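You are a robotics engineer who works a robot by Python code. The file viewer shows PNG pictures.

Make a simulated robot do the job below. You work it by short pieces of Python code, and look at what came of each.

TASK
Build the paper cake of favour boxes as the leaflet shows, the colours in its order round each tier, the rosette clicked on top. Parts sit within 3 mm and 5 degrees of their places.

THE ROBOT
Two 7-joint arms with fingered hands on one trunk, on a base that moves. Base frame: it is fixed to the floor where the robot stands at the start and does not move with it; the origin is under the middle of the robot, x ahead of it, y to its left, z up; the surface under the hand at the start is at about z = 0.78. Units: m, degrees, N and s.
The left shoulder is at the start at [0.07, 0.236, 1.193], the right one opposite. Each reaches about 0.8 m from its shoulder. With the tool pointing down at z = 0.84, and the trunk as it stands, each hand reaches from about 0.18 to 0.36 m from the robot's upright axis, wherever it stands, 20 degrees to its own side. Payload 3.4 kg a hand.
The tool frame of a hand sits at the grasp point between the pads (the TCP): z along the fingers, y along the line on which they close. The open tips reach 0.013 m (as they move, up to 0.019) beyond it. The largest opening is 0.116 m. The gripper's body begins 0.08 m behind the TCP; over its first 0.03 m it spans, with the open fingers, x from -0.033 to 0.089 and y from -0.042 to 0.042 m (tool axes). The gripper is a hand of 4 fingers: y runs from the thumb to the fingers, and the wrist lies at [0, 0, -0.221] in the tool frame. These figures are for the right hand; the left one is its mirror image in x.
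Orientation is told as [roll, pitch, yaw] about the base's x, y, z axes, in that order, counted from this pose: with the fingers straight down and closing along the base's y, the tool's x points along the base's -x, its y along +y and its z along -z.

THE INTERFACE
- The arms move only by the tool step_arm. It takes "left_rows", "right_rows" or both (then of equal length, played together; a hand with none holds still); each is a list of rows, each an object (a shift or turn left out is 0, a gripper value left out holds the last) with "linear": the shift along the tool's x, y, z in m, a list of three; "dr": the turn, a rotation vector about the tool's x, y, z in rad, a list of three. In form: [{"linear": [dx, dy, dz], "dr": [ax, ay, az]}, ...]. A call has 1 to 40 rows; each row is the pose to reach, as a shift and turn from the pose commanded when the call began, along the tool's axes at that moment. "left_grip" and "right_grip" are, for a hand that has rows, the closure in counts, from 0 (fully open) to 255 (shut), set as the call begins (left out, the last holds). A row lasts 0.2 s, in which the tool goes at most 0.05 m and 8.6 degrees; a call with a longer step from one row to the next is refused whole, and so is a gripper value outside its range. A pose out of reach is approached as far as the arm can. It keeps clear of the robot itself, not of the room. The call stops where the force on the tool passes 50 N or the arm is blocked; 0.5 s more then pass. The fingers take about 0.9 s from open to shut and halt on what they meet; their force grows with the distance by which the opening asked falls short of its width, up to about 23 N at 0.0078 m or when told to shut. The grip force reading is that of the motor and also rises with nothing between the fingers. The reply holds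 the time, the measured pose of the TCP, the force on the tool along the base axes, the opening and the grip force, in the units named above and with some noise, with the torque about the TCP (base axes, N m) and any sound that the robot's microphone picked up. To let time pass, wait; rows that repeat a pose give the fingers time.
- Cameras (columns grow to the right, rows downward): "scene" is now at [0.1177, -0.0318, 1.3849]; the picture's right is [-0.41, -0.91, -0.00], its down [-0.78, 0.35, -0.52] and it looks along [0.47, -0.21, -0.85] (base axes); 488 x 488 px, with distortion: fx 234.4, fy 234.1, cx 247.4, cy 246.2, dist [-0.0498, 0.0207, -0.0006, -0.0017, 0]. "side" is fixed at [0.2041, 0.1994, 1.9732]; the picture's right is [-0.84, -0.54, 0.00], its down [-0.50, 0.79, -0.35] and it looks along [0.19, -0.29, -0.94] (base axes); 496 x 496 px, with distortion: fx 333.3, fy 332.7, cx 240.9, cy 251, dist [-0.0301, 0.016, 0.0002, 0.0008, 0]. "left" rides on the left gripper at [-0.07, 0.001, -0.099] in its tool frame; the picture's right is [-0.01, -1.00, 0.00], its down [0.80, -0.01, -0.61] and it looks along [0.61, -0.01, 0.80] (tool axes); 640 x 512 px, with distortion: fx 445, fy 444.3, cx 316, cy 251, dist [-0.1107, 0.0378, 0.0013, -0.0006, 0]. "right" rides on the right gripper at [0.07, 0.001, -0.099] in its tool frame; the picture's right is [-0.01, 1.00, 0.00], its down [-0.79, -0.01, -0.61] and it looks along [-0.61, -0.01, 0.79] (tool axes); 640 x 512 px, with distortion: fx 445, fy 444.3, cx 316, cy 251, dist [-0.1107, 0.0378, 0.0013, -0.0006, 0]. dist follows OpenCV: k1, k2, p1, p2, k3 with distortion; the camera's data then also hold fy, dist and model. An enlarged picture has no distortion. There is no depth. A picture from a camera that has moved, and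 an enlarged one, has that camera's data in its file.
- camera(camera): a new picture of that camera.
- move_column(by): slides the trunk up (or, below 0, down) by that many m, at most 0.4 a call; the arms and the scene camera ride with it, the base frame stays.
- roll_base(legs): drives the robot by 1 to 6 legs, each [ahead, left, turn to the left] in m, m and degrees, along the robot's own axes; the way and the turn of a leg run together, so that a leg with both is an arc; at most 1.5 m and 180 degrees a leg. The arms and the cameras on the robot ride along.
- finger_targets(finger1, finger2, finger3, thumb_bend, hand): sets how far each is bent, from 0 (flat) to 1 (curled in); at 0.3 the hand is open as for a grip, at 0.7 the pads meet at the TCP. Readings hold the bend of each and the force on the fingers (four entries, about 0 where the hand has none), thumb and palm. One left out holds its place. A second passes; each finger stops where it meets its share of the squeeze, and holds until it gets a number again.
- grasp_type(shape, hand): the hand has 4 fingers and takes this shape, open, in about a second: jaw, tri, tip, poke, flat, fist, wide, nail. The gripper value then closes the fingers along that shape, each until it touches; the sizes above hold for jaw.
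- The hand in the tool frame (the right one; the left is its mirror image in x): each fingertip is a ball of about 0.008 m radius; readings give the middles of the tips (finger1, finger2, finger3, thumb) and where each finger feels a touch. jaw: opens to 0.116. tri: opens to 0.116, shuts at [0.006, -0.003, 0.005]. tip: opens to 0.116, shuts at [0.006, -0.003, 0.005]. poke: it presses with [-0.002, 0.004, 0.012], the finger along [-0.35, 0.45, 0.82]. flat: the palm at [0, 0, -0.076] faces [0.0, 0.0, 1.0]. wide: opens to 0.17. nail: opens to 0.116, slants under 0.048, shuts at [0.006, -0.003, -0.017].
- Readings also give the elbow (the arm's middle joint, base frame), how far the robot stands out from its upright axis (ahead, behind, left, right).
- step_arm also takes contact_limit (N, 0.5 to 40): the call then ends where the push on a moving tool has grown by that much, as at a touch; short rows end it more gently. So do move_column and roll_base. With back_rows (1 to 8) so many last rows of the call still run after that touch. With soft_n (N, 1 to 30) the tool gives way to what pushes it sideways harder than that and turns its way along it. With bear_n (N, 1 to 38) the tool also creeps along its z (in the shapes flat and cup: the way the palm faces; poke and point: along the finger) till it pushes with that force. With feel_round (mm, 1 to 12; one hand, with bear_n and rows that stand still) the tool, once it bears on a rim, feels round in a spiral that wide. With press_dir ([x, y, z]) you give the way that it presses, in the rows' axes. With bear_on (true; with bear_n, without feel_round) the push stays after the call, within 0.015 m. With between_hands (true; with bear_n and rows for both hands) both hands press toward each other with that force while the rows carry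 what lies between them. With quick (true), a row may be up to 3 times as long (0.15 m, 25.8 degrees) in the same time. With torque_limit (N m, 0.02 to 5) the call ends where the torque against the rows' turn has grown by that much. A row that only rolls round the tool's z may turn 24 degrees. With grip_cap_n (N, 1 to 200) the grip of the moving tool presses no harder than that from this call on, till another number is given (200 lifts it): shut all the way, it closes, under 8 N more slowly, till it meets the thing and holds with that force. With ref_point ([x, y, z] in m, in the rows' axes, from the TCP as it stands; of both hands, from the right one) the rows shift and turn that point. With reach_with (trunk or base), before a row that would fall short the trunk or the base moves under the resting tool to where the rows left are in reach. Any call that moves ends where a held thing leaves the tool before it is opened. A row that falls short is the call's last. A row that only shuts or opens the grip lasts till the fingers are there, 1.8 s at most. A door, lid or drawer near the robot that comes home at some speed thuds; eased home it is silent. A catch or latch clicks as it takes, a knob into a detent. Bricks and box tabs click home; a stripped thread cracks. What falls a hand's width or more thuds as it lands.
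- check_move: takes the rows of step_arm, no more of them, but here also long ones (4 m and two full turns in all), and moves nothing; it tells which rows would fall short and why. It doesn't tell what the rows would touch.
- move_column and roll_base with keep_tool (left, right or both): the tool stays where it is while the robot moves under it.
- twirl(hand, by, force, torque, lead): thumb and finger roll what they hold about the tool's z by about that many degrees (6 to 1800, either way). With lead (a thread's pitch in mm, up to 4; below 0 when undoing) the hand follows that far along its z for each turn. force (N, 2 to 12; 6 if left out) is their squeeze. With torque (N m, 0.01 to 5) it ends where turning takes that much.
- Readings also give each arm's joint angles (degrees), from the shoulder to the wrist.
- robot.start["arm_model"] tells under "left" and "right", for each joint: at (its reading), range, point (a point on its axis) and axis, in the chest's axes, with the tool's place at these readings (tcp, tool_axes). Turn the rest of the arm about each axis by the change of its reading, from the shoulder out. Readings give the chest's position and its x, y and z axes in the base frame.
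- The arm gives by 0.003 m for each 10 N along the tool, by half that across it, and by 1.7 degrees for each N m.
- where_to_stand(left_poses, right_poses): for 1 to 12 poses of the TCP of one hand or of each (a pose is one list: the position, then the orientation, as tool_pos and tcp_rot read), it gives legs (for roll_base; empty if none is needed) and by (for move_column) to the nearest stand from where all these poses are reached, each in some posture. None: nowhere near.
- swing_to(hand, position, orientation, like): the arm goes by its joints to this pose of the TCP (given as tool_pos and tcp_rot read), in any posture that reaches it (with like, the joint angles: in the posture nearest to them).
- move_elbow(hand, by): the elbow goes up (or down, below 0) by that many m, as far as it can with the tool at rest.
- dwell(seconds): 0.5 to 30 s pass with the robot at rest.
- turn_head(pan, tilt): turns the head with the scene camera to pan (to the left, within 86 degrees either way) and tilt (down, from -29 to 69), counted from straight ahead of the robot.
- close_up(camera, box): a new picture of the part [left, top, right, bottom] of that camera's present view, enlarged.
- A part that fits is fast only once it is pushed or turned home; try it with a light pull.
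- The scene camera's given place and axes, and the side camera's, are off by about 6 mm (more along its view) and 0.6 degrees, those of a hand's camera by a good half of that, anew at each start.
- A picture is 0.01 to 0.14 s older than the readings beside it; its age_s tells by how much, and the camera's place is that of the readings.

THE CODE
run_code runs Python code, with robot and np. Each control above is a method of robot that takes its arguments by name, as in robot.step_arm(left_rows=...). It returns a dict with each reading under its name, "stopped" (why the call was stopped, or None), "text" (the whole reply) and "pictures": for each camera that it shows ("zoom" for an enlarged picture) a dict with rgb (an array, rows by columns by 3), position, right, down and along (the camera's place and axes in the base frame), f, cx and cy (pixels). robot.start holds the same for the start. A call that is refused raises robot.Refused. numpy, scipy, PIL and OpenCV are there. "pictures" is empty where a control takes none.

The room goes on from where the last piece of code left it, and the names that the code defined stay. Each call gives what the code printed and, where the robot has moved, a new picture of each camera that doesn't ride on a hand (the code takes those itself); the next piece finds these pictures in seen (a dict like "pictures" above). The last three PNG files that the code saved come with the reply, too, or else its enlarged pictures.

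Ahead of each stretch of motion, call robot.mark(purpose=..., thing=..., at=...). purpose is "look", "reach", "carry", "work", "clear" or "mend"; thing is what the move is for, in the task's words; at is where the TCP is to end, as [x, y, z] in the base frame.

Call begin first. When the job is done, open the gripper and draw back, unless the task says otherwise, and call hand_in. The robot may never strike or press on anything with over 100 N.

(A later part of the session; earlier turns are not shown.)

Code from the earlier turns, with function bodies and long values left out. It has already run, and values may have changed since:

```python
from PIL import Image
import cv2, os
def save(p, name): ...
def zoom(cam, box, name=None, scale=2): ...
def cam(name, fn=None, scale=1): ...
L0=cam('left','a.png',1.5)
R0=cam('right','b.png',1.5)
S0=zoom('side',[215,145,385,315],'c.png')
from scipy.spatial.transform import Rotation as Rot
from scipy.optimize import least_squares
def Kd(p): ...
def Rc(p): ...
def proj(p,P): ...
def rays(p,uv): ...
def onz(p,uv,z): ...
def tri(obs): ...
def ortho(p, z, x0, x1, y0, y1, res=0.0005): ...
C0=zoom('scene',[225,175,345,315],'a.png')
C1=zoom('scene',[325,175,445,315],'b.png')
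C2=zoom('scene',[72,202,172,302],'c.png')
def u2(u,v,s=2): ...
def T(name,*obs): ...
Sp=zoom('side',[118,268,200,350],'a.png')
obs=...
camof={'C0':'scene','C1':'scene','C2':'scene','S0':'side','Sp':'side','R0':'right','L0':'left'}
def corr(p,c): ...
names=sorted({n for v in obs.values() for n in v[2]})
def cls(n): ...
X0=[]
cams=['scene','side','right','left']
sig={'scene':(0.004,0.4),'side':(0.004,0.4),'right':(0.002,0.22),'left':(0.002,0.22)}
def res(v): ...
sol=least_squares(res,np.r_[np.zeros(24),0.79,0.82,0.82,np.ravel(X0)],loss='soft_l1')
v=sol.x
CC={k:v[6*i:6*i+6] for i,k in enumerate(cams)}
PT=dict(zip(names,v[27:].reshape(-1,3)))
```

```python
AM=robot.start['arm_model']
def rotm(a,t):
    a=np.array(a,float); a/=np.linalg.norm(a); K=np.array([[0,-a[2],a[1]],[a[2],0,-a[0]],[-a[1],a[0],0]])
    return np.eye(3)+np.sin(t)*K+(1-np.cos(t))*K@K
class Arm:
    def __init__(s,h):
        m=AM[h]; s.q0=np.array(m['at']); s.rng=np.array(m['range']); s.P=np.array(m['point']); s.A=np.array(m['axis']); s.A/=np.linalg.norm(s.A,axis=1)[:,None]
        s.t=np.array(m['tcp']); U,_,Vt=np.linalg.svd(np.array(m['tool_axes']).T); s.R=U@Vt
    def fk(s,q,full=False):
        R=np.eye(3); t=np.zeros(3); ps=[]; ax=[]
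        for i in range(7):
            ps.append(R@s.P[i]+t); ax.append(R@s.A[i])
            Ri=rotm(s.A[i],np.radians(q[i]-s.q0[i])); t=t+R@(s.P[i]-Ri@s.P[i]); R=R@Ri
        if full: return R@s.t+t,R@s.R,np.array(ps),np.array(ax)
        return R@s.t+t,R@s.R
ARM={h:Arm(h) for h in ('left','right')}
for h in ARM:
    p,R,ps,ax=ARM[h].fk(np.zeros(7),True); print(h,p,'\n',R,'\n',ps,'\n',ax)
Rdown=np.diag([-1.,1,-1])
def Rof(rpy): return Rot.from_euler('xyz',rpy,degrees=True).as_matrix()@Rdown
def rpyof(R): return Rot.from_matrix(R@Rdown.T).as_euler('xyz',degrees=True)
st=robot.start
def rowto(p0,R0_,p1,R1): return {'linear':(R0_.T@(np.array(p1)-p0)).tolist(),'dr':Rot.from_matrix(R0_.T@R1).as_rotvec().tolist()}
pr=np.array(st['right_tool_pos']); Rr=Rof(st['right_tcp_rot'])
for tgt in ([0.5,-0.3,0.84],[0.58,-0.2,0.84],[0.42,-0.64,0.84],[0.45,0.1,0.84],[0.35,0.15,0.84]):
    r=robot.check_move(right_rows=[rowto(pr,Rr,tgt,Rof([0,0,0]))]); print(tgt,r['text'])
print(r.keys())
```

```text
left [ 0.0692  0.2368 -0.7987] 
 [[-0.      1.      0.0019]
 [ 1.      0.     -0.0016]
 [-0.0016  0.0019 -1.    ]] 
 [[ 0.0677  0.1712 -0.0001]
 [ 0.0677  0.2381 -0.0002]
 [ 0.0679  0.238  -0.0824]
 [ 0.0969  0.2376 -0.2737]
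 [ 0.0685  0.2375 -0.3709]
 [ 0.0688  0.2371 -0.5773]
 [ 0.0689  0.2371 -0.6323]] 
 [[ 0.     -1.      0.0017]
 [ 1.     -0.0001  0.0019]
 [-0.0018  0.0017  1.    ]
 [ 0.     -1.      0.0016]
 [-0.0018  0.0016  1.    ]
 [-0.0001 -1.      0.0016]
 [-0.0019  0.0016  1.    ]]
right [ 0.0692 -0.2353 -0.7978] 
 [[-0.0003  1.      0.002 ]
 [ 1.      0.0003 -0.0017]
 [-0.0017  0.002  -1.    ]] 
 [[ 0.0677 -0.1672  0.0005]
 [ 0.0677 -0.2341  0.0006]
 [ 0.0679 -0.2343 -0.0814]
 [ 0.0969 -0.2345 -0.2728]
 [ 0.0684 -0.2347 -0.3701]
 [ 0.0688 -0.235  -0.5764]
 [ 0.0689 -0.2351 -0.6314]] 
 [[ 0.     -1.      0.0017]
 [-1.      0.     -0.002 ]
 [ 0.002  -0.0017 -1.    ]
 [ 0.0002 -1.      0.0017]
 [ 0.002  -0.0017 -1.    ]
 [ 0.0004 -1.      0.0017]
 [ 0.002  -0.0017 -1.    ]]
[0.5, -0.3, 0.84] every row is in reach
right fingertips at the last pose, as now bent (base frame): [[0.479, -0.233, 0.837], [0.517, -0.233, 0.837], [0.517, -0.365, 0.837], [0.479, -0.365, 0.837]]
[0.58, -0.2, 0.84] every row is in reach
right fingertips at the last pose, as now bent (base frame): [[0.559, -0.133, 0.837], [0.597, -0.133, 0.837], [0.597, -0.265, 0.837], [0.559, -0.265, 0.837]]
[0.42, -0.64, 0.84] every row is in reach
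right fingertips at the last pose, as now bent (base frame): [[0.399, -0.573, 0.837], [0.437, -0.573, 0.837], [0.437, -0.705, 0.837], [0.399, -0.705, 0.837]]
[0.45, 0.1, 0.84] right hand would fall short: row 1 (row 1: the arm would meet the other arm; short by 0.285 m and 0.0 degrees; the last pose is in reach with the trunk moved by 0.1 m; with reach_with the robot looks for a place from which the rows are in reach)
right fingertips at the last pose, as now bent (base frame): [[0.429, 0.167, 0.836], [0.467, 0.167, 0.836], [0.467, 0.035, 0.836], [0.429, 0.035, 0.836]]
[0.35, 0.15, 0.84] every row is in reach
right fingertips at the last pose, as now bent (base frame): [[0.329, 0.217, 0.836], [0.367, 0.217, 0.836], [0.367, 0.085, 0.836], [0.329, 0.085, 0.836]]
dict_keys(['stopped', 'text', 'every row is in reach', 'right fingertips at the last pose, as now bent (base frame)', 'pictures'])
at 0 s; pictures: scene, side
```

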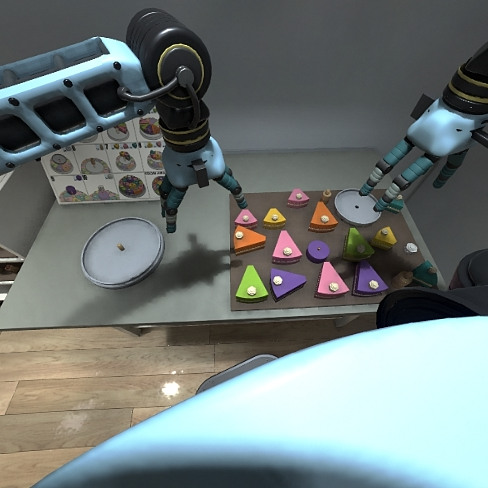

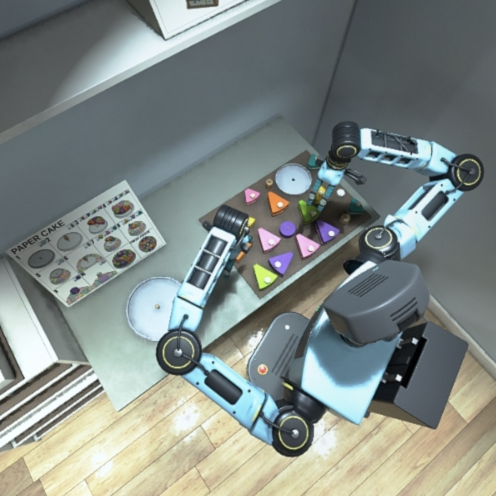

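```python
def cc(p,k): return corr(p,CC[k])
def grid(im,x0,x1,y0,y1,res,step=0.05):
    im=im.copy()
    for x in np.arange(np.ceil(x0/step)*step,x1,step):
        r=int(round((x1-x)/res)); cv2.line(im,(0,r),(im.shape[1],r),(255,255,0),1); cv2.putText(im,f'{x:.2f}',(2,r-2),0,0.4,(255,0,0),1)
    for y in np.arange(np.ceil(y0/step)*step,y1,step):
        c=int(round((y1-y)/res)); cv2.line(im,(c,0),(c,im.shape[0]),(255,255,0),1); cv2.putText(im,f'{y:.2f}',(c+2,12),0,0.4,(255,0,0),1)
    return im
Sc=zoom('scene',[220,150,450,350]); 
im=ortho(cc(Sc,'scene'),0.8195,0.05,0.7,-0.75,-0.03,0.0007); Image.fromarray(grid(im,0.05,0.7,-0.75,-0.03,0.0007)).save('a.png')
zoom('side',[150,230,496,496],'b.png')
zoom('scene',[0,280,400,440],'c.png')
```

```text
at 0 s; pictures: a.png, b.png, c.png
```

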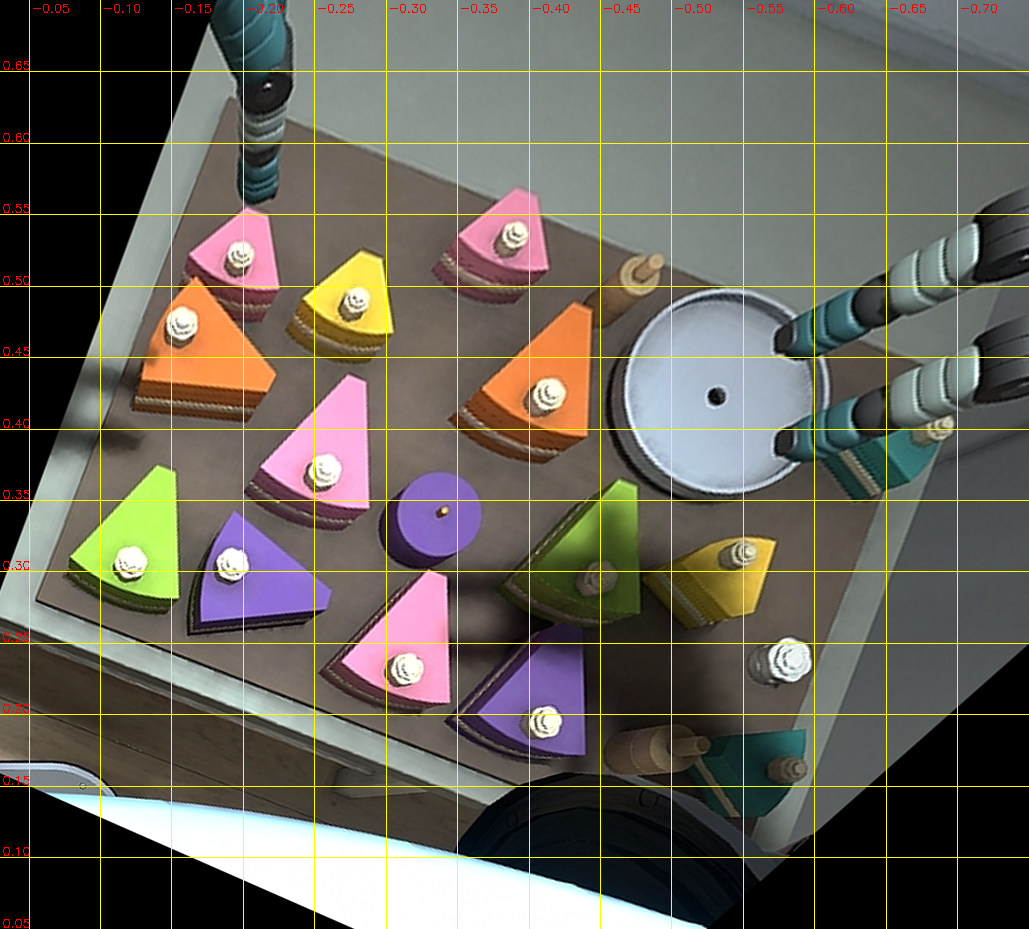

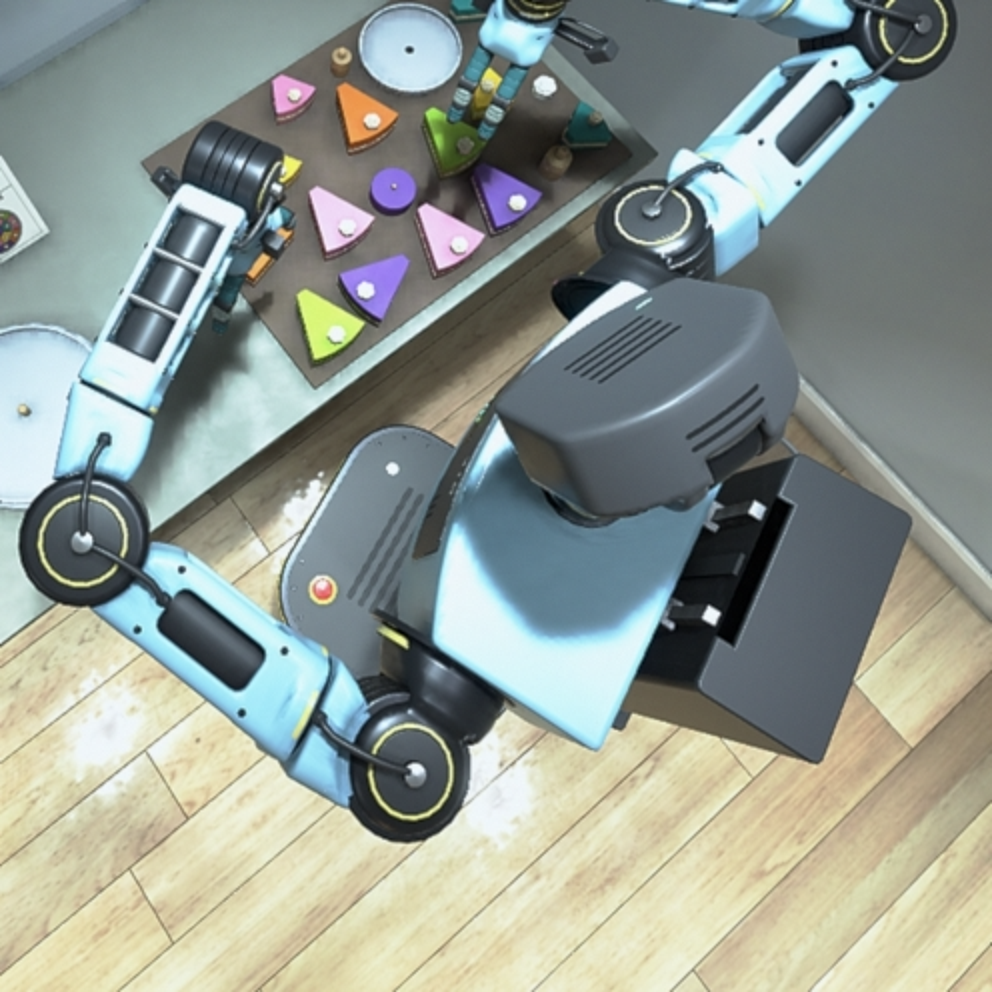

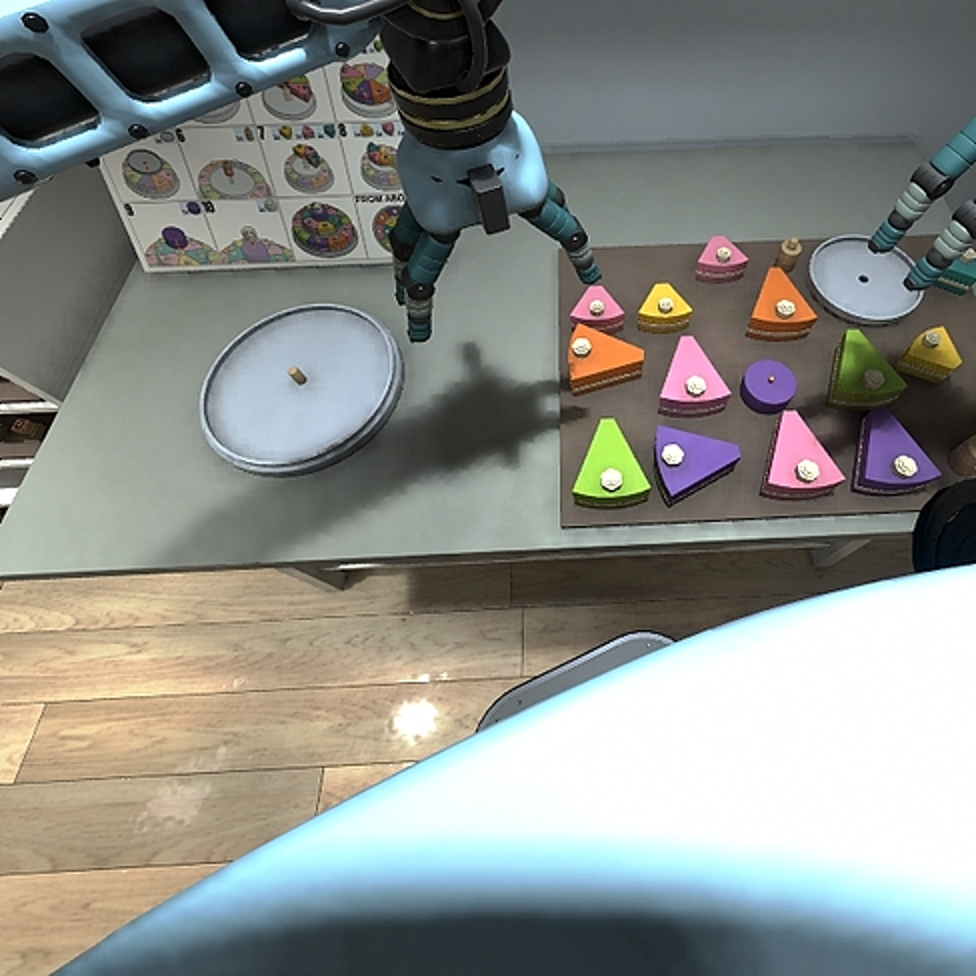

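```python
Z1=zoom('scene',[90,290,200,370],'a.png')
Z2=zoom('scene',[290,280,390,360],'b.png')
Zf=zoom('scene',[0,280,400,440])
n_=np.array([0.932,-0.362,0]); t_=np.array([0.362,0.932,0])
def uw(P): P=np.atleast_2d(P); return np.c_[P@n_,P@t_,P[:,2]]
for uv in [(345,588),(822,565),(500,563)]:
    print(uv,[uw(onz(cc(Zf,'scene'),u2(*uv),z))[0] for z in (0,0.3,0.6,0.72)])
print('edge',uw(onz(cc(Zf,'scene'),[u2(0,573),u2(500,548),u2(900,530),u2(135,262),u2(915,135)],0.78)))
print('leaflet foot',uw(onz(cc(Zf,'scene'),[u2(143,271),u2(400,262)],0.78)))
Zs=zoom('side',[150,230,496,496])
for z in (0.15,0.2,0.25,0.3):
    print(z,onz(cc(Zs,'side'),[u2(360,440),u2(285,585),u2(420,428)],z)[:,:2].ravel(), onz(cc(Zf,'scene'),[u2(630,633),u2(490,705)],z)[:,:2].ravel())
print('column top',onz(cc(Zs,'side'),[u2(700,690),u2(795,455),u2(912,520),u2(822,762)],1.43))
print('bin',onz(L0,u2(632,372,1.5),0.0),onz(L0,u2(656,458,1.5),0.28))
```

```text
(345, 588) [array([0.396 , 0.6114, 0.    ]), array([0.3364, 0.4809, 0.3   ]), array([0.2767, 0.3504, 0.6   ]), array([0.2528, 0.2982, 0.72  ])]
(822, 565) [array([ 0.3983, -0.5175,  0.    ]), array([ 0.3382, -0.4011,  0.3   ]), array([ 0.278 , -0.2848,  0.6   ]), array([ 0.2539, -0.2382,  0.72  ])]
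(500, 563) [array([0.437 , 0.2507, 0.    ]), array([0.3684, 0.1991, 0.3   ]), array([0.2997, 0.1474, 0.6   ]), array([0.2723, 0.1268, 0.72  ])]
edge [[ 0.2714  0.6305  0.78  ]
 [ 0.2739  0.1173  0.78  ]
 [ 0.2738 -0.3065  0.78  ]
 [ 0.6998  0.6592  0.78  ]
 [ 0.9267 -0.5446  0.78  ]]
leaflet foot [[0.682  0.6411 0.78  ]
 [0.6817 0.2801 0.78  ]]
0.15 [ 0.2116 -0.1513  0.1934  0.1495  0.1255 -0.2336] [ 0.2219 -0.132   0.2161  0.1633]
0.2 [ 0.2114 -0.1419  0.1937  0.1508  0.1277 -0.2218] [ 0.2178 -0.1279  0.2122  0.1553]
0.25 [ 0.2113 -0.1324  0.1941  0.152   0.1299 -0.2101] [ 0.2136 -0.1238  0.2083  0.1474]
0.3 [ 0.2111 -0.1229  0.1944  0.1533  0.1321 -0.1984] [ 0.2094 -0.1196  0.2044  0.1394]
column top [[-0.0105  0.108   1.43  ]
 [-0.007  -0.0354  1.43  ]
 [-0.0756 -0.0365  1.43  ]
 [-0.0771  0.1056  1.43  ]]
bin [[-0.3921 -0.421   0.    ]] [[-0.3787 -0.4111  0.28  ]]
at 0 s; pictures: a.png, b.png
```

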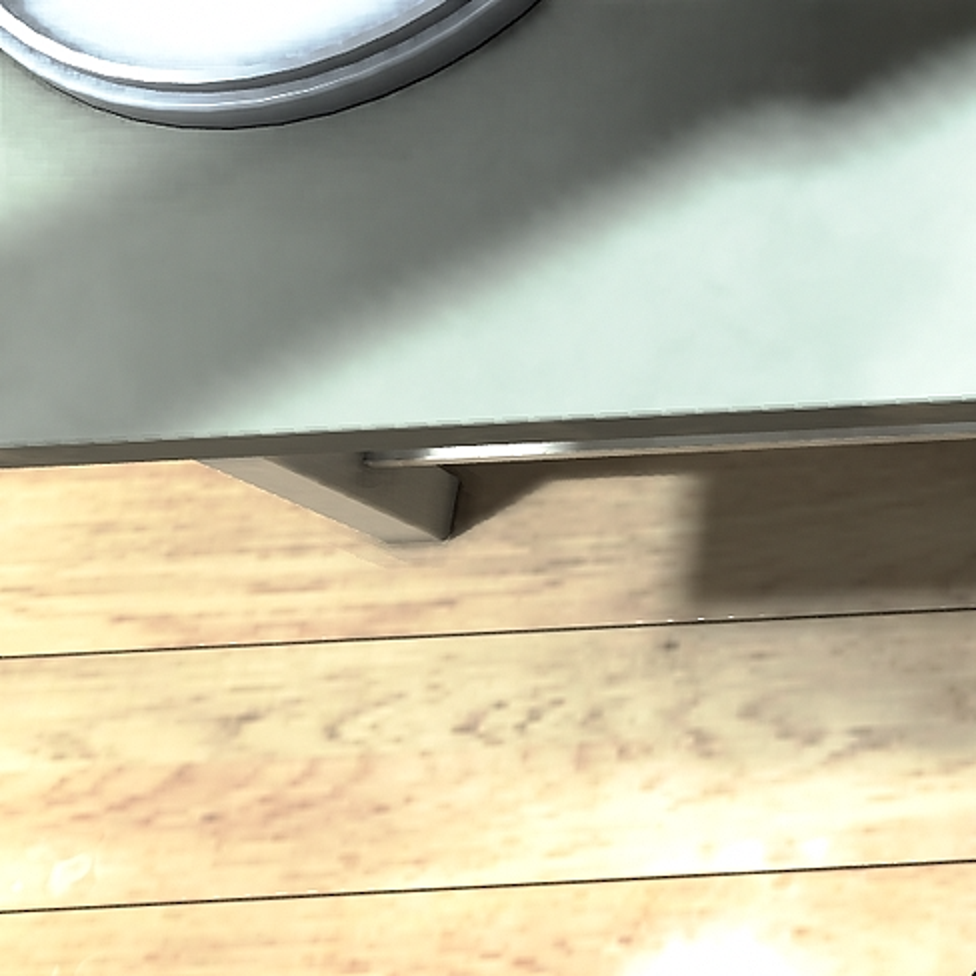

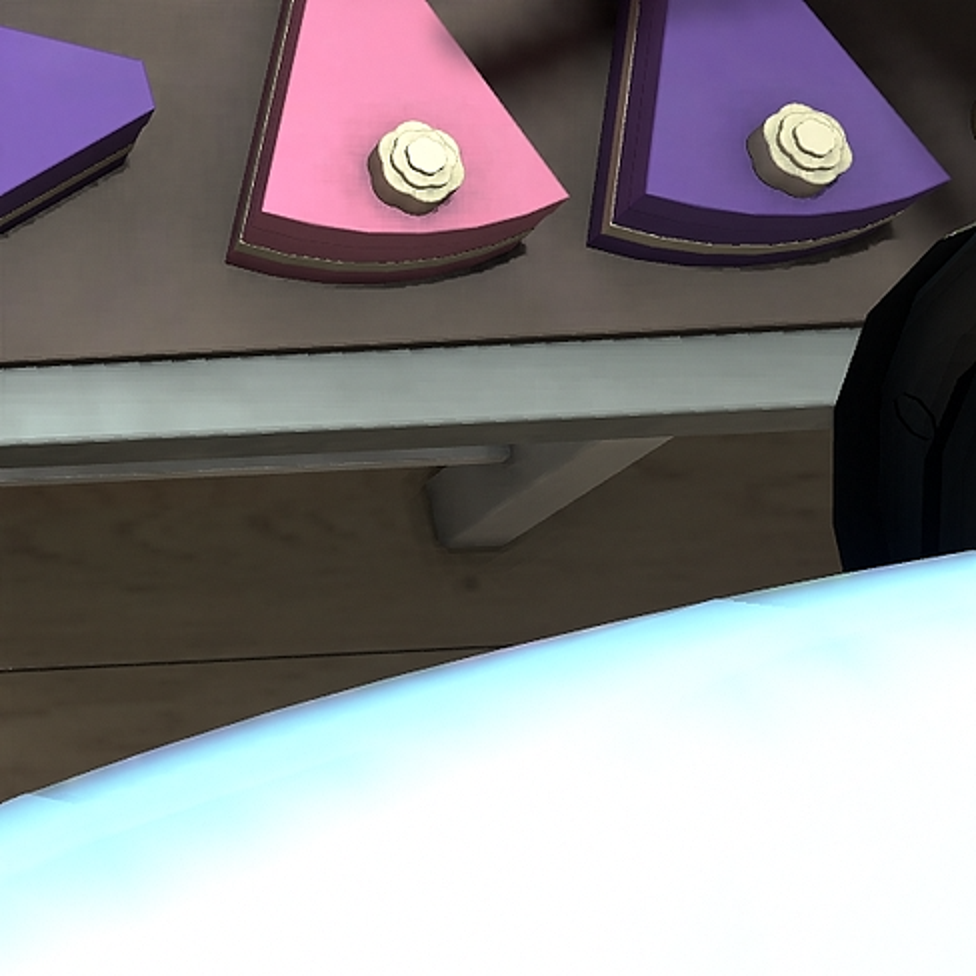

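```python
import time
t0=time.time()
r=robot.where_to_stand(right_poses=[[0.5,-0.3,0.84,0,0,0]]); print(r['text'],time.time()-t0, r.keys())
P=[[0.303,-0.12,0.84,0,0,70],[0.299,-0.19,0.84,0,0,-17],[0.194,-0.40,0.84,0,0,70],[0.417,-0.404,0.84,0,0,70],[0.175,-0.4946,0.83,0,0,0],
   [0.583+0.088,0.167,0.86,0,0,90],[0.583+0.062,0.167+0.062,0.86,0,0,135],[0.583,0.167+0.088,0.86,0,0,0],[0.583-0.088,0.167,0.86,0,0,90]]
r=robot.where_to_stand(right_poses=P); print(r['text'],time.time()-t0)
P=[[0.393,-0.67,0.83,0,0,0],[0.16,-0.57,0.83,0,0,0],[0.53,-0.385,0.83,0,0,70],[0.516,-0.197,0.83,0,0,70],[0.243,-0.603,0.8,0,0,0],
   [0.583+0.051,0.167,0.9,0,0,90],[0.583+0.036,0.167+0.036,0.9,0,0,135],[0.583,0.167+0.051,0.9,0,0,0],[0.343,-0.342,0.8,0,0,0]]
r=robot.where_to_stand(right_poses=P); print(r['text'],time.time()-t0)
```

```text
legs: []
by: 0.0 0.382460355758667 dict_keys(['stopped', 'text', 'legs', 'by', 'pictures'])
legs: [[0.15, 0.075, 0.0], [0.0, 0.0, 30.0]]
by: 0.1 0.7776086330413818
legs: [[0.075, 0.0, 0.0], [0.0, 0.0, 30.0]]
by: 0.0 1.3710103034973145
at 0 s; pictures: scene, side
```

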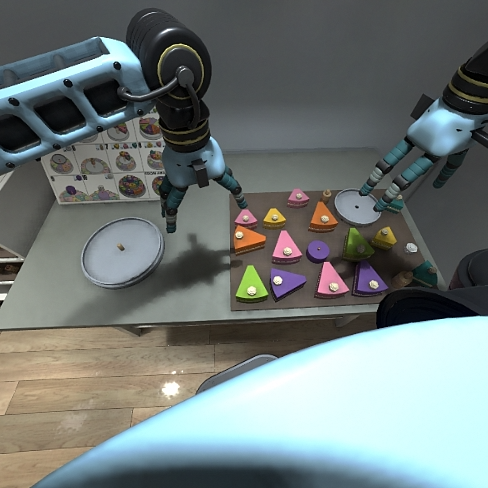

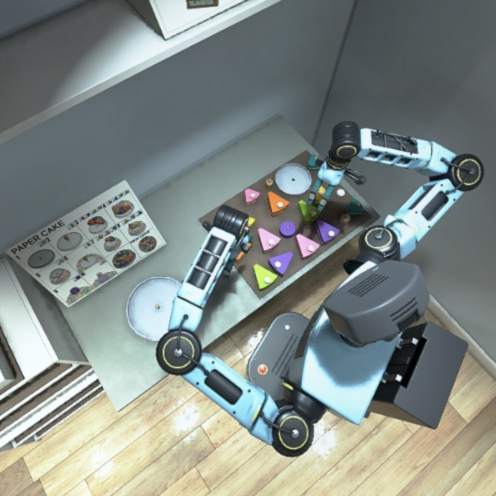

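```python
def ok(p,yaw=0):
    r=robot.where_to_stand(right_poses=[list(p)+[0,0,yaw]])
    return r['legs']==[] and abs(r['by'])<1e-6
t0=time.time()
ys=np.arange(0.35,-0.81,-0.05)
print('     ',' '.join(f'{int(round(y*100)):3d}' for y in ys))
for x in np.arange(0.65,-0.16,-0.05):
    row=[]
    for y in ys:
        d=np.hypot(x-0.07,y+0.236)
        if d>0.6: row.append('  .')
        elif (d>0.3 and d<0.52 and y<-0.1 and x>0): row.append('  o')
        else: row.append('  #' if ok([x,y,0.84],45) else '  .')
    print(f'{x:5.2f}',' '.join(row))
    if time.time()-t0>100: break
print(time.time()-t0)
```

```text
       35  30  25  20  15  10   5   0  -5 -10 -15 -20 -25 -30 -35 -40 -45 -50 -55 -60 -65 -70 -75 -80
 0.65   .   .   .   .   .   .   .   .   .   .   .   .   .   .   .   .   .   .   .   .   .   .   .   .
 0.60   .   .   .   .   .   .   .   .   .   .   .   .   .   .   .   .   .   .   .   .   .   .   .   .
 0.55   .   .   .   .   .   .   .   .   .   .   o   o   o   o   o   o   .   .   .   .   .   .   .   .
 0.50   .   .   .   .   .   .   .   .   .   #   o   o   o   o   o   o   o   o   .   .   .   .   .   .
 0.45   .   .   .   .   .   .   .   .   .   .   o   o   o   o   o   o   o   o   o   .   .   .   .   .
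 0.40   .   .   .   .   .   .   .   .   .   .   o   o   o   o   o   o   o   o   o   o   .   .   .   .
 0.35   .   .   .   .   .   #   #   .   #   .   .   #   #   #   o   o   o   o   o   o   o   .   .   .
 0.30   .   .   .   .   #   #   #   #   #   #   #   #   #   #   #   #   o   o   o   o   o   o   .   .
 0.25   .   .   .   .   #   #   #   #   #   #   #   .   .   .   #   #   #   o   o   o   o   o   .   .
 0.20   .   .   .   .   #   #   #   #   #   .   .   .   .   .   .   #   #   #   o   o   o   o   .   .
 0.15   .   .   .   .   .   .   .   .   .   .   .   .   .   .   .   .   #   #   o   o   o   o   .   .
 0.10   .   .   .   .   .   .   .   .   .   .   .   .   .   .   .   .   #   #   o   o   o   o   o   .
 0.05   .   .   .   .   .   .   .   .   .   .   .   .   .   .   .   .   #   #   o   o   o   o   o   .
-0.00   .   .   .   .   .   .   .   .   .   .   .   .   .   .   .   .   #   #   #   #   #   .   .   .
-0.05   .   .   .   .   .   .   .   .   .   .   .   .   .   .   .   #   #   #   #   #   #   .   .   .
-0.10   .   .   .   .   .   .   .   .   .   .   .   .   .   .   #   #   #   #   #   #   #   .   .   .
106.91468048095703
at 0 s; pictures: scene, side
```

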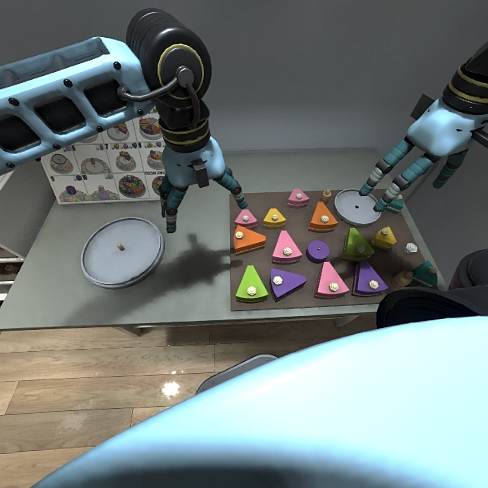

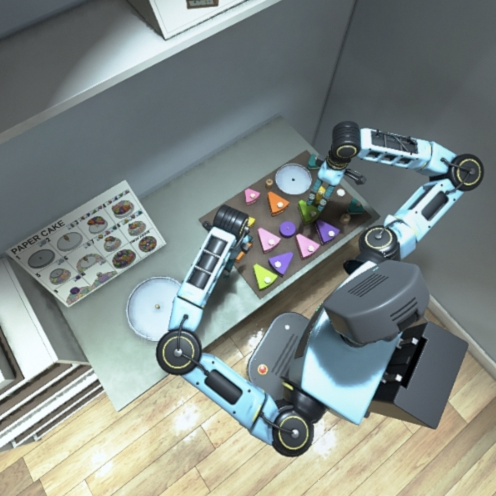

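```python
from scipy.ndimage import map_coordinates, gaussian_filter
def circ(c,r,z,a0=0,a1=360,n=90):
    a=np.radians(np.linspace(a0,a1,n)); return np.c_[c[0]+r*np.cos(a),c[1]+r*np.sin(a),np.full(n,z)]
def overlay(p,polys,fn,scale=2,pts=None,crop=None):
    im=np.asarray(p['rgb']).astype(np.uint8); im=cv2.resize(im,None,fx=scale,fy=scale,interpolation=cv2.INTER_CUBIC)
    cols=[(255,0,0),(0,200,0),(0,0,255),(255,0,255),(0,200,200),(255,128,0)]
    for i,P in enumerate(polys):
        P=np.atleast_2d(P)
        uv=(proj(p,P)+.5)*scale-.5
        if len(P)==1: cv2.drawMarker(im,tuple(int(round(x)) for x in uv[0]),cols[i%6],cv2.MARKER_CROSS,12,1)
        else: cv2.polylines(im,[np.round(uv*16).astype(np.int32)],False,cols[i%6],1,cv2.LINE_AA,4)
    if pts is not None:
        for q in pts: cv2.circle(im,tuple(int(round(((x+.5)*scale-.5)*16)) for x in q),24,(255,255,0),-1,cv2.LINE_AA,4)
    if crop is not None: im=im[int(crop[1]*scale):int(crop[3]*scale),int(crop[0]*scale):int(crop[2]*scale)]
    if fn: Image.fromarray(im).save(fn)
    return im
c2=cc(C2,'scene'); sp=cc(Sp,'side')
# hand-picked points on the plate's edges
rin_c=[(107,560),(215,335),(410,190),(600,163),(800,250),(850,400),(780,570),(600,720),(380,780),(200,730)]
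rin_s=[(120,500),(165,320),(300,180),(500,115),(700,170),(160,680),(300,800),(450,837)]
fl_c=[(122,560),(165,420),(280,290),(420,205),(580,177),(700,192)]
bot_c=[(400,845),(600,805),(780,690),(880,560),(906,430),(280,825)]
def rs(v):
    cx,cy,r1,z1,z0,r3,zp,zb=v; r=[]
    f=lambda p,l,z,R:np.linalg.norm(onz(p,[u2(*q) for q in l],z)[:,:2]-[cx,cy],axis=1)-R
    r+=[f(c2,rin_c,z1,r1),f(sp,rin_s,z1,r1),f(c2,fl_c,z0,r1),f(c2,bot_c,zb,r3)]
    r+=[onz(c2,u2(462,419),zp)[0,:2]-[cx,cy],onz(sp,u2(471,456),zp)[0,:2]-[cx,cy],onz(c2,u2(499,458),z0)[0,:2]-[cx,cy]]
    return np.concatenate(r)*1000
s=least_squares(rs,[0.583,0.167,0.108,0.80,0.792,0.116,0.815,0.78]); print(s.x,np.round(s.fun,1))
cx,cy,r1,z1,z0,r3,zp,zb=s.x
pl=[circ((cx,cy),r1,z1),circ((cx,cy),r1,z0),circ((cx,cy),r1+0.004,z1),circ((cx,cy),r3,zb),circ((cx,cy),0.006,zp),circ((cx,cy),0.006,z0)]
overlay(c2,pl,'a.png'); _=overlay(sp,pl,'b.png')
```

```text
[0.5834 0.1669 0.1078 0.7985 0.7914 0.1184 0.8134 0.7741] [ 0.5 -3.2  2.2 -0.1 -0.3  0.2 -0.7 -0.6  0.7  0.3 -0.7  0.9 -0.   0.1 -0.1  1.  -1.  -0.1  0.3 -0.1 -0.6  1.6 -0.5  0.1 -0.1 -0.5 -0.1  1.2 -0.9  0.4 -0.
  0.5 -0.5  0.1 -0.8 -0.2]
at 0 s; pictures: a.png, b.png
```

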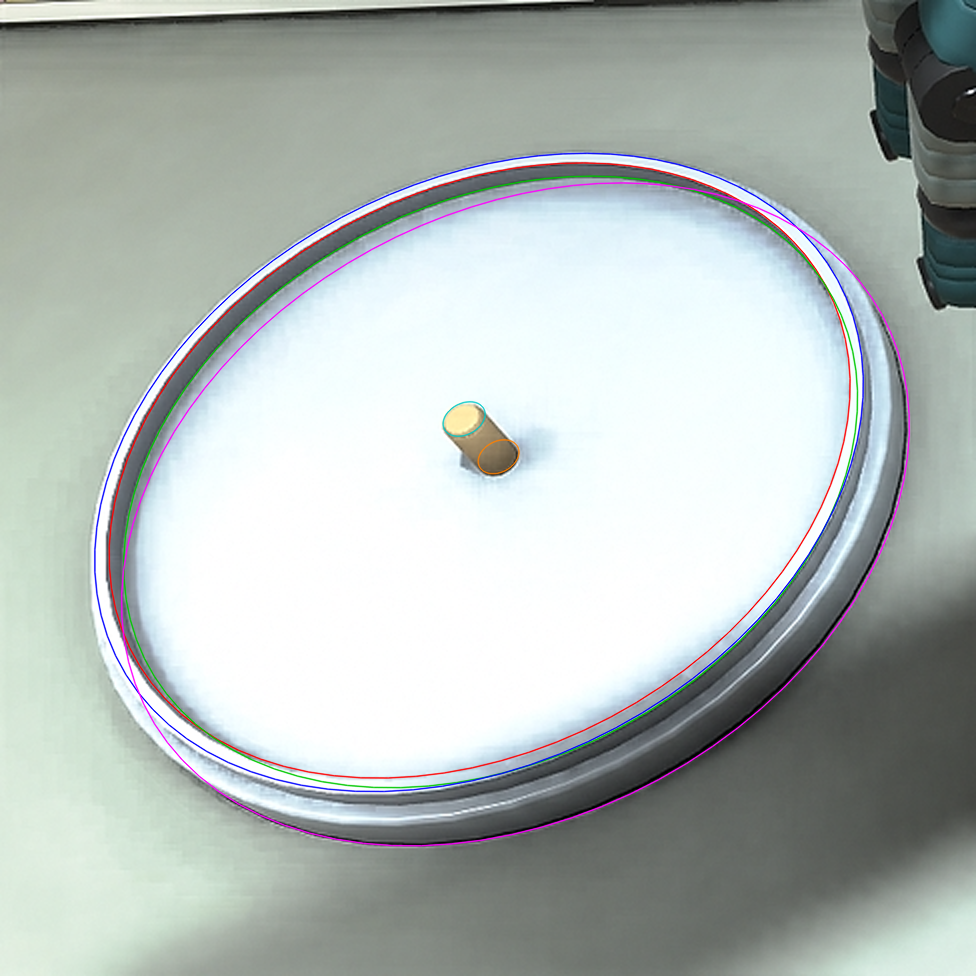

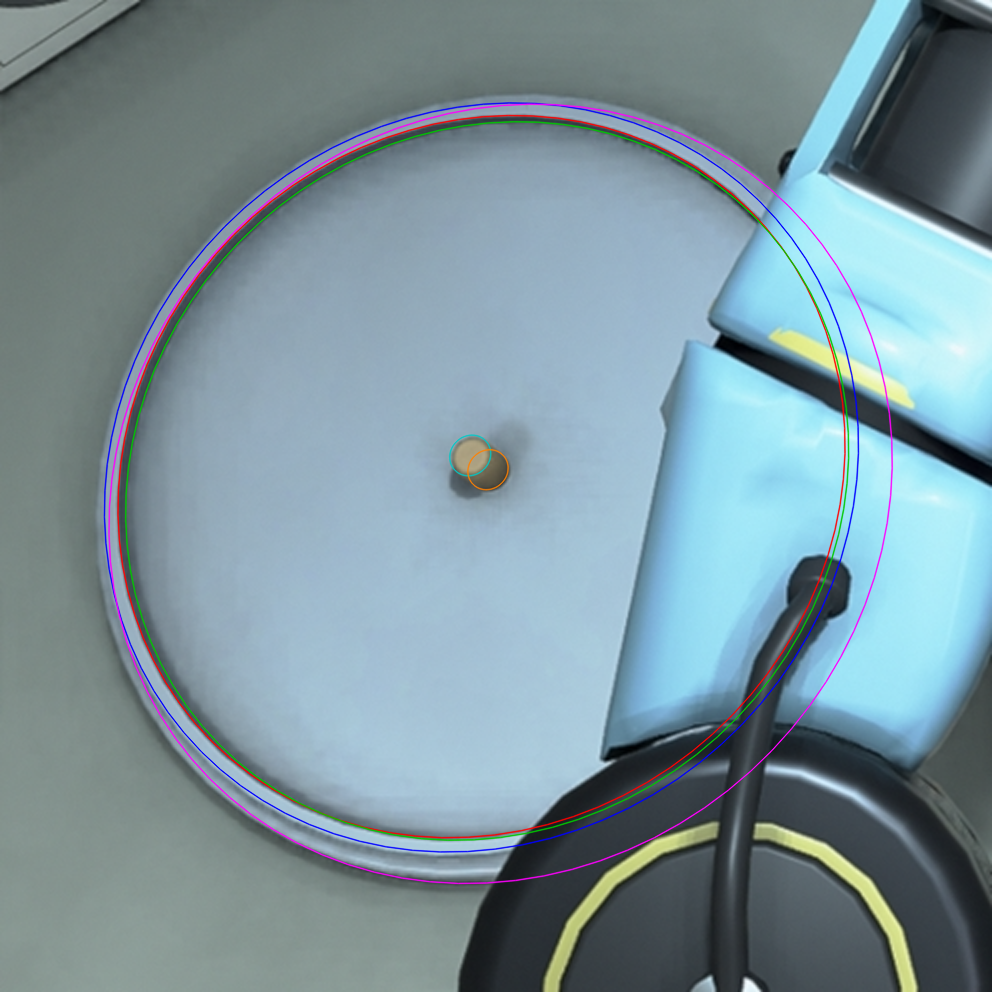

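```python
A=ARM['right']
for q4 in (2,10,20,30,40,50,60,120,130,140,144):
    q=np.zeros(7); q[3]=q4; p,R,ps,ax=A.fk(q,True); print(q4,round(np.linalg.norm(ps[5]-ps[1]),4),end='; ')
print()
def path_rows(p0,R0_,poses): return [rowto(p0,R0_,p,R) for p,R in poses]
def torel(p,stand):
    x,y,h=stand; c,s_=np.cos(np.radians(h)),np.sin(np.radians(h)); d=np.array(p[:2])-[x,y]
    return np.array([c*d[0]+s_*d[1],-s_*d[0]+c*d[1],p[2]])
pl_=np.array(st['left_tool_pos']); Rl=Rof(st['left_tcp_rot'])
park=(np.array([0.26,0.42,1.08]),Rof([0,0,0]))
picks={'G1':(0.303,-0.12),'V1':(0.299,-0.19),'P1':(0.365,-0.251),'O1':(0.462,-0.155),'O2':(0.417,-0.404),'P2':(0.23,-0.307),'G2':(0.293,-0.438),'V2':(0.194,-0.40)}
def test(stand,dz,pts,yaw=60):
    for k,(p,zs) in pts.items():
        poses=[(np.array([0.36,-0.39,1.0]),Rof([0,0,0]))]+[(torel([p[0],p[1],z-dz],stand),Rof([0,0,yaw])) for z in zs]
        r=robot.check_move(left_rows=path_rows(pl_,Rl,[park]*len(poses)),right_rows=path_rows(pr,Rr,poses))
        print(k,r['text'].split('\n')[0][:230])
pts={k:(v,(0.92,0.835)) for k,v in picks.items()}
for a in (0,20,45,90,135,180): pts['ring%d'%a]=((0.583+0.088*np.cos(np.radians(a)),0.167+0.088*np.sin(np.radians(a))),(0.92,0.85))
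test((0.08,0.296,0),0,pts)
```

```text
2 0.578; 10 0.5799; 20 0.5783; 30 0.5723; 40 0.562; 50 0.5474; 60 0.5287; 120 0.3393; 130 0.2972; 140 0.2529; 144 0.2347; 
G1 every row is in reach
V1 every row is in reach
P1 every row is in reach
O1 every row is in reach
O2 right hand would fall short: row 2, 3 (row 2: joint 7 at its end (1 is at the shoulder); short by 0.026 m and 5.0 degrees; another posture of the arm reaches the last pose; with reach_with the robot looks for a place from which th
P2 right hand would fall short: row 2, 3 (row 2: joint 7 at its end (1 is at the shoulder); short by 0.01 m and 2.0 degrees; another posture of the arm reaches the last pose; with reach_with the robot looks for a place from which the
G2 right hand would fall short: row 2, 3 (row 2: joint 7 at its end (1 is at the shoulder); short by 0.059 m and 10.0 degrees; another posture of the arm reaches the last pose; with reach_with the robot looks for a place from which t
V2 right hand would fall short: row 2, 3 (row 2: joint 7 at its end (1 is at the shoulder); short by 0.066 m and 10.0 degrees; another posture of the arm reaches the last pose; with reach_with the robot looks for a place from which t
ring0 every row is in reach
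ring20 every row is in reach
ring45 every row is in reach
ring90 every row is in reach
ring135 every row is in reach
ring180 every row is in reach
at 0 s; pictures: scene, side
```

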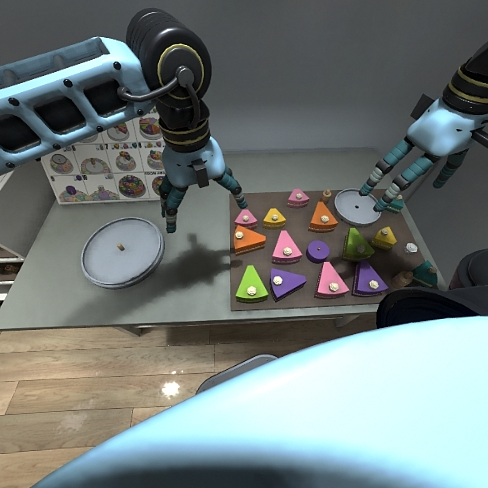

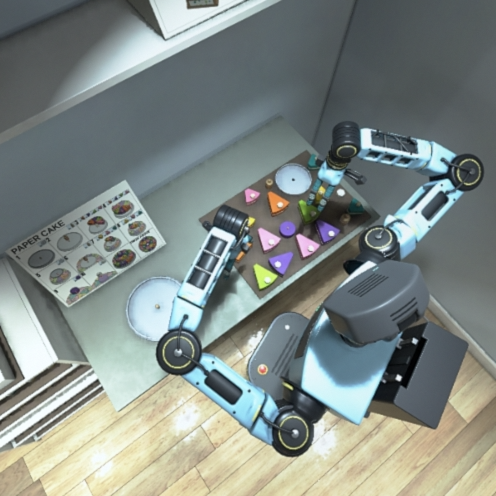

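```python
Zl=zoom('side',[0,165,170,335]); Zb=zoom('side',[92,215,174,297]); Za=zoom('side',[78,180,160,262])
cor=np.array([(15,247),(367,45),(485,229),(203,414)],float)
def nrm(p,uv): D=rays(p,uv)@Rc(Zl).T; return D[:,:2]/D[:,2:]
W,H=2000,1400
Hm=cv2.getPerspectiveTransform(np.float32([(0,0),(W,0),(W,H),(0,H)]),np.float32(nrm(Zl,cor)))
def rect(p,x0,y0,x1,y1,s=1):
    X,Y=np.meshgrid(np.arange(x0,x1,1/s),np.arange(y0,y1,1/s)); q=np.c_[X.ravel(),Y.ravel(),np.ones(X.size)]@Hm.T; q/=q[:,2:]
    uv=proj(p,Zl['position']+q@Rc(Zl))
    return cv2.remap(np.asarray(p['rgb']).astype(np.uint8),uv[:,0].reshape(X.shape).astype(np.float32),uv[:,1].reshape(X.shape).astype(np.float32),cv2.INTER_CUBIC)
Image.fromarray(rect(Zb,950,900,2000,1400,1.2)).save('a.png')
Image.fromarray(rect(Za,950,100,2000,1000,1.0)).save('b.png')
```

```text
at 0 s; pictures: a.png, b.png
```

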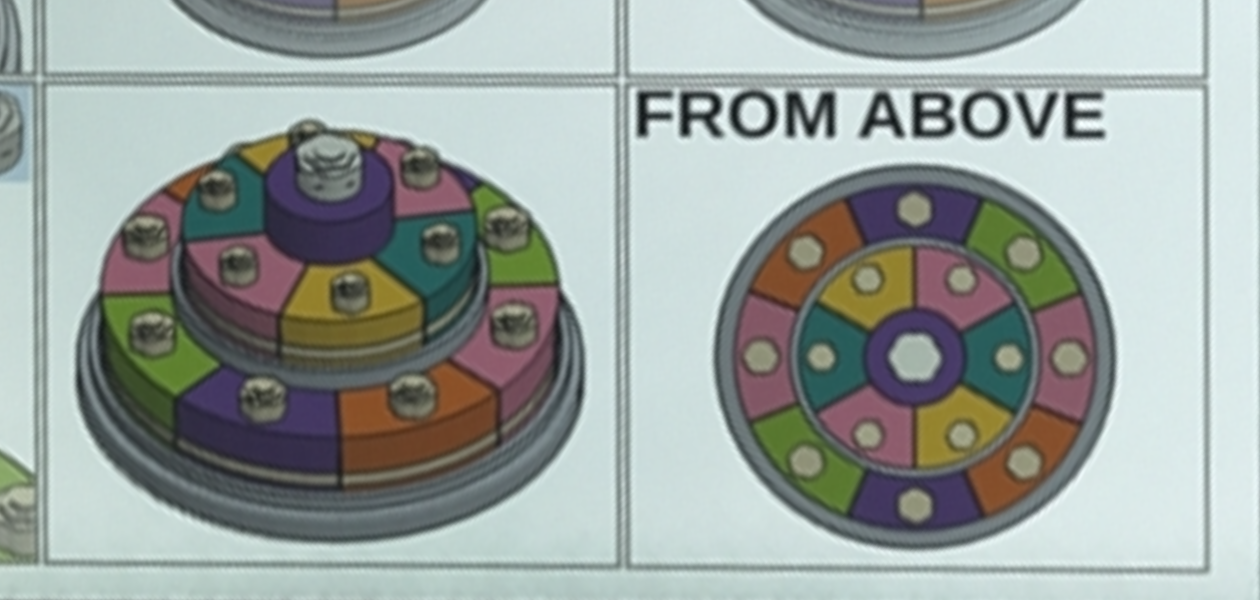

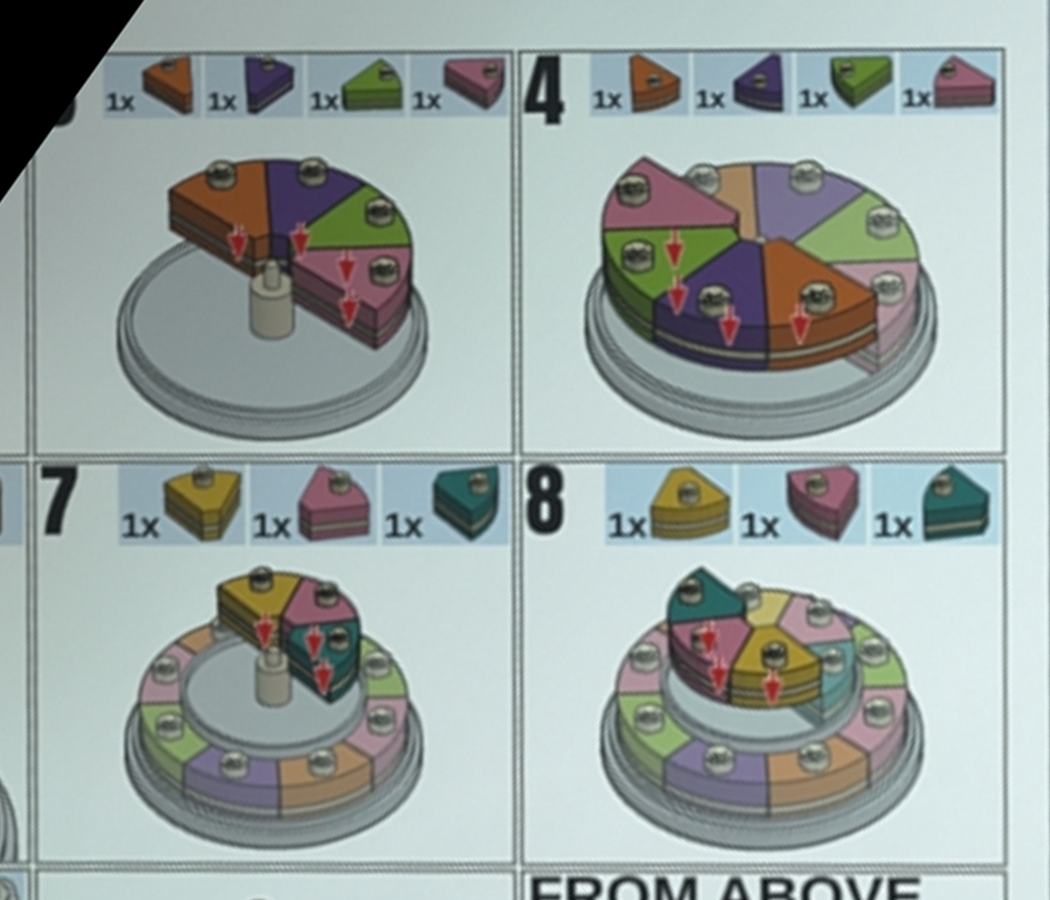

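```python
for i in range(6):
    r=robot.camera(camera='right'); p=r['pictures']['right']; print(p['position'],p['along'],p['right'],r.get('right_tool_pos'),r.get('right_tcp_rot'))
print(r['text'])
Zp=zoom('scene',[370,230,445,305],'a.png')
Zq=zoom('side',[310,150,385,235],'b.png')
Zr=zoom('right',[190,170,360,320],'c.png')
```

```text
[ 0.2081 -0.3849  1.1948] [ 0.606  -0.0052 -0.7954] [0.0101 1.     0.0013] None None
[ 0.2081 -0.3849  1.1948] [ 0.606  -0.0052 -0.7954] [0.0101 1.     0.0013] None None
[ 0.2081 -0.3849  1.1948] [ 0.606  -0.0052 -0.7954] [0.0101 1.     0.0013] None None
[ 0.2081 -0.3849  1.1948] [ 0.606  -0.0052 -0.7954] [0.0101 1.     0.0013] None None
[ 0.2081 -0.3849  1.1948] [ 0.606  -0.0052 -0.7954] [0.0101 1.     0.0013] None None
[ 0.2081 -0.3849  1.1948] [ 0.606  -0.0052 -0.7954] [0.0101 1.     0.0013] None None
taken
at 0 s; pictures: a.png, b.png, c.png
```

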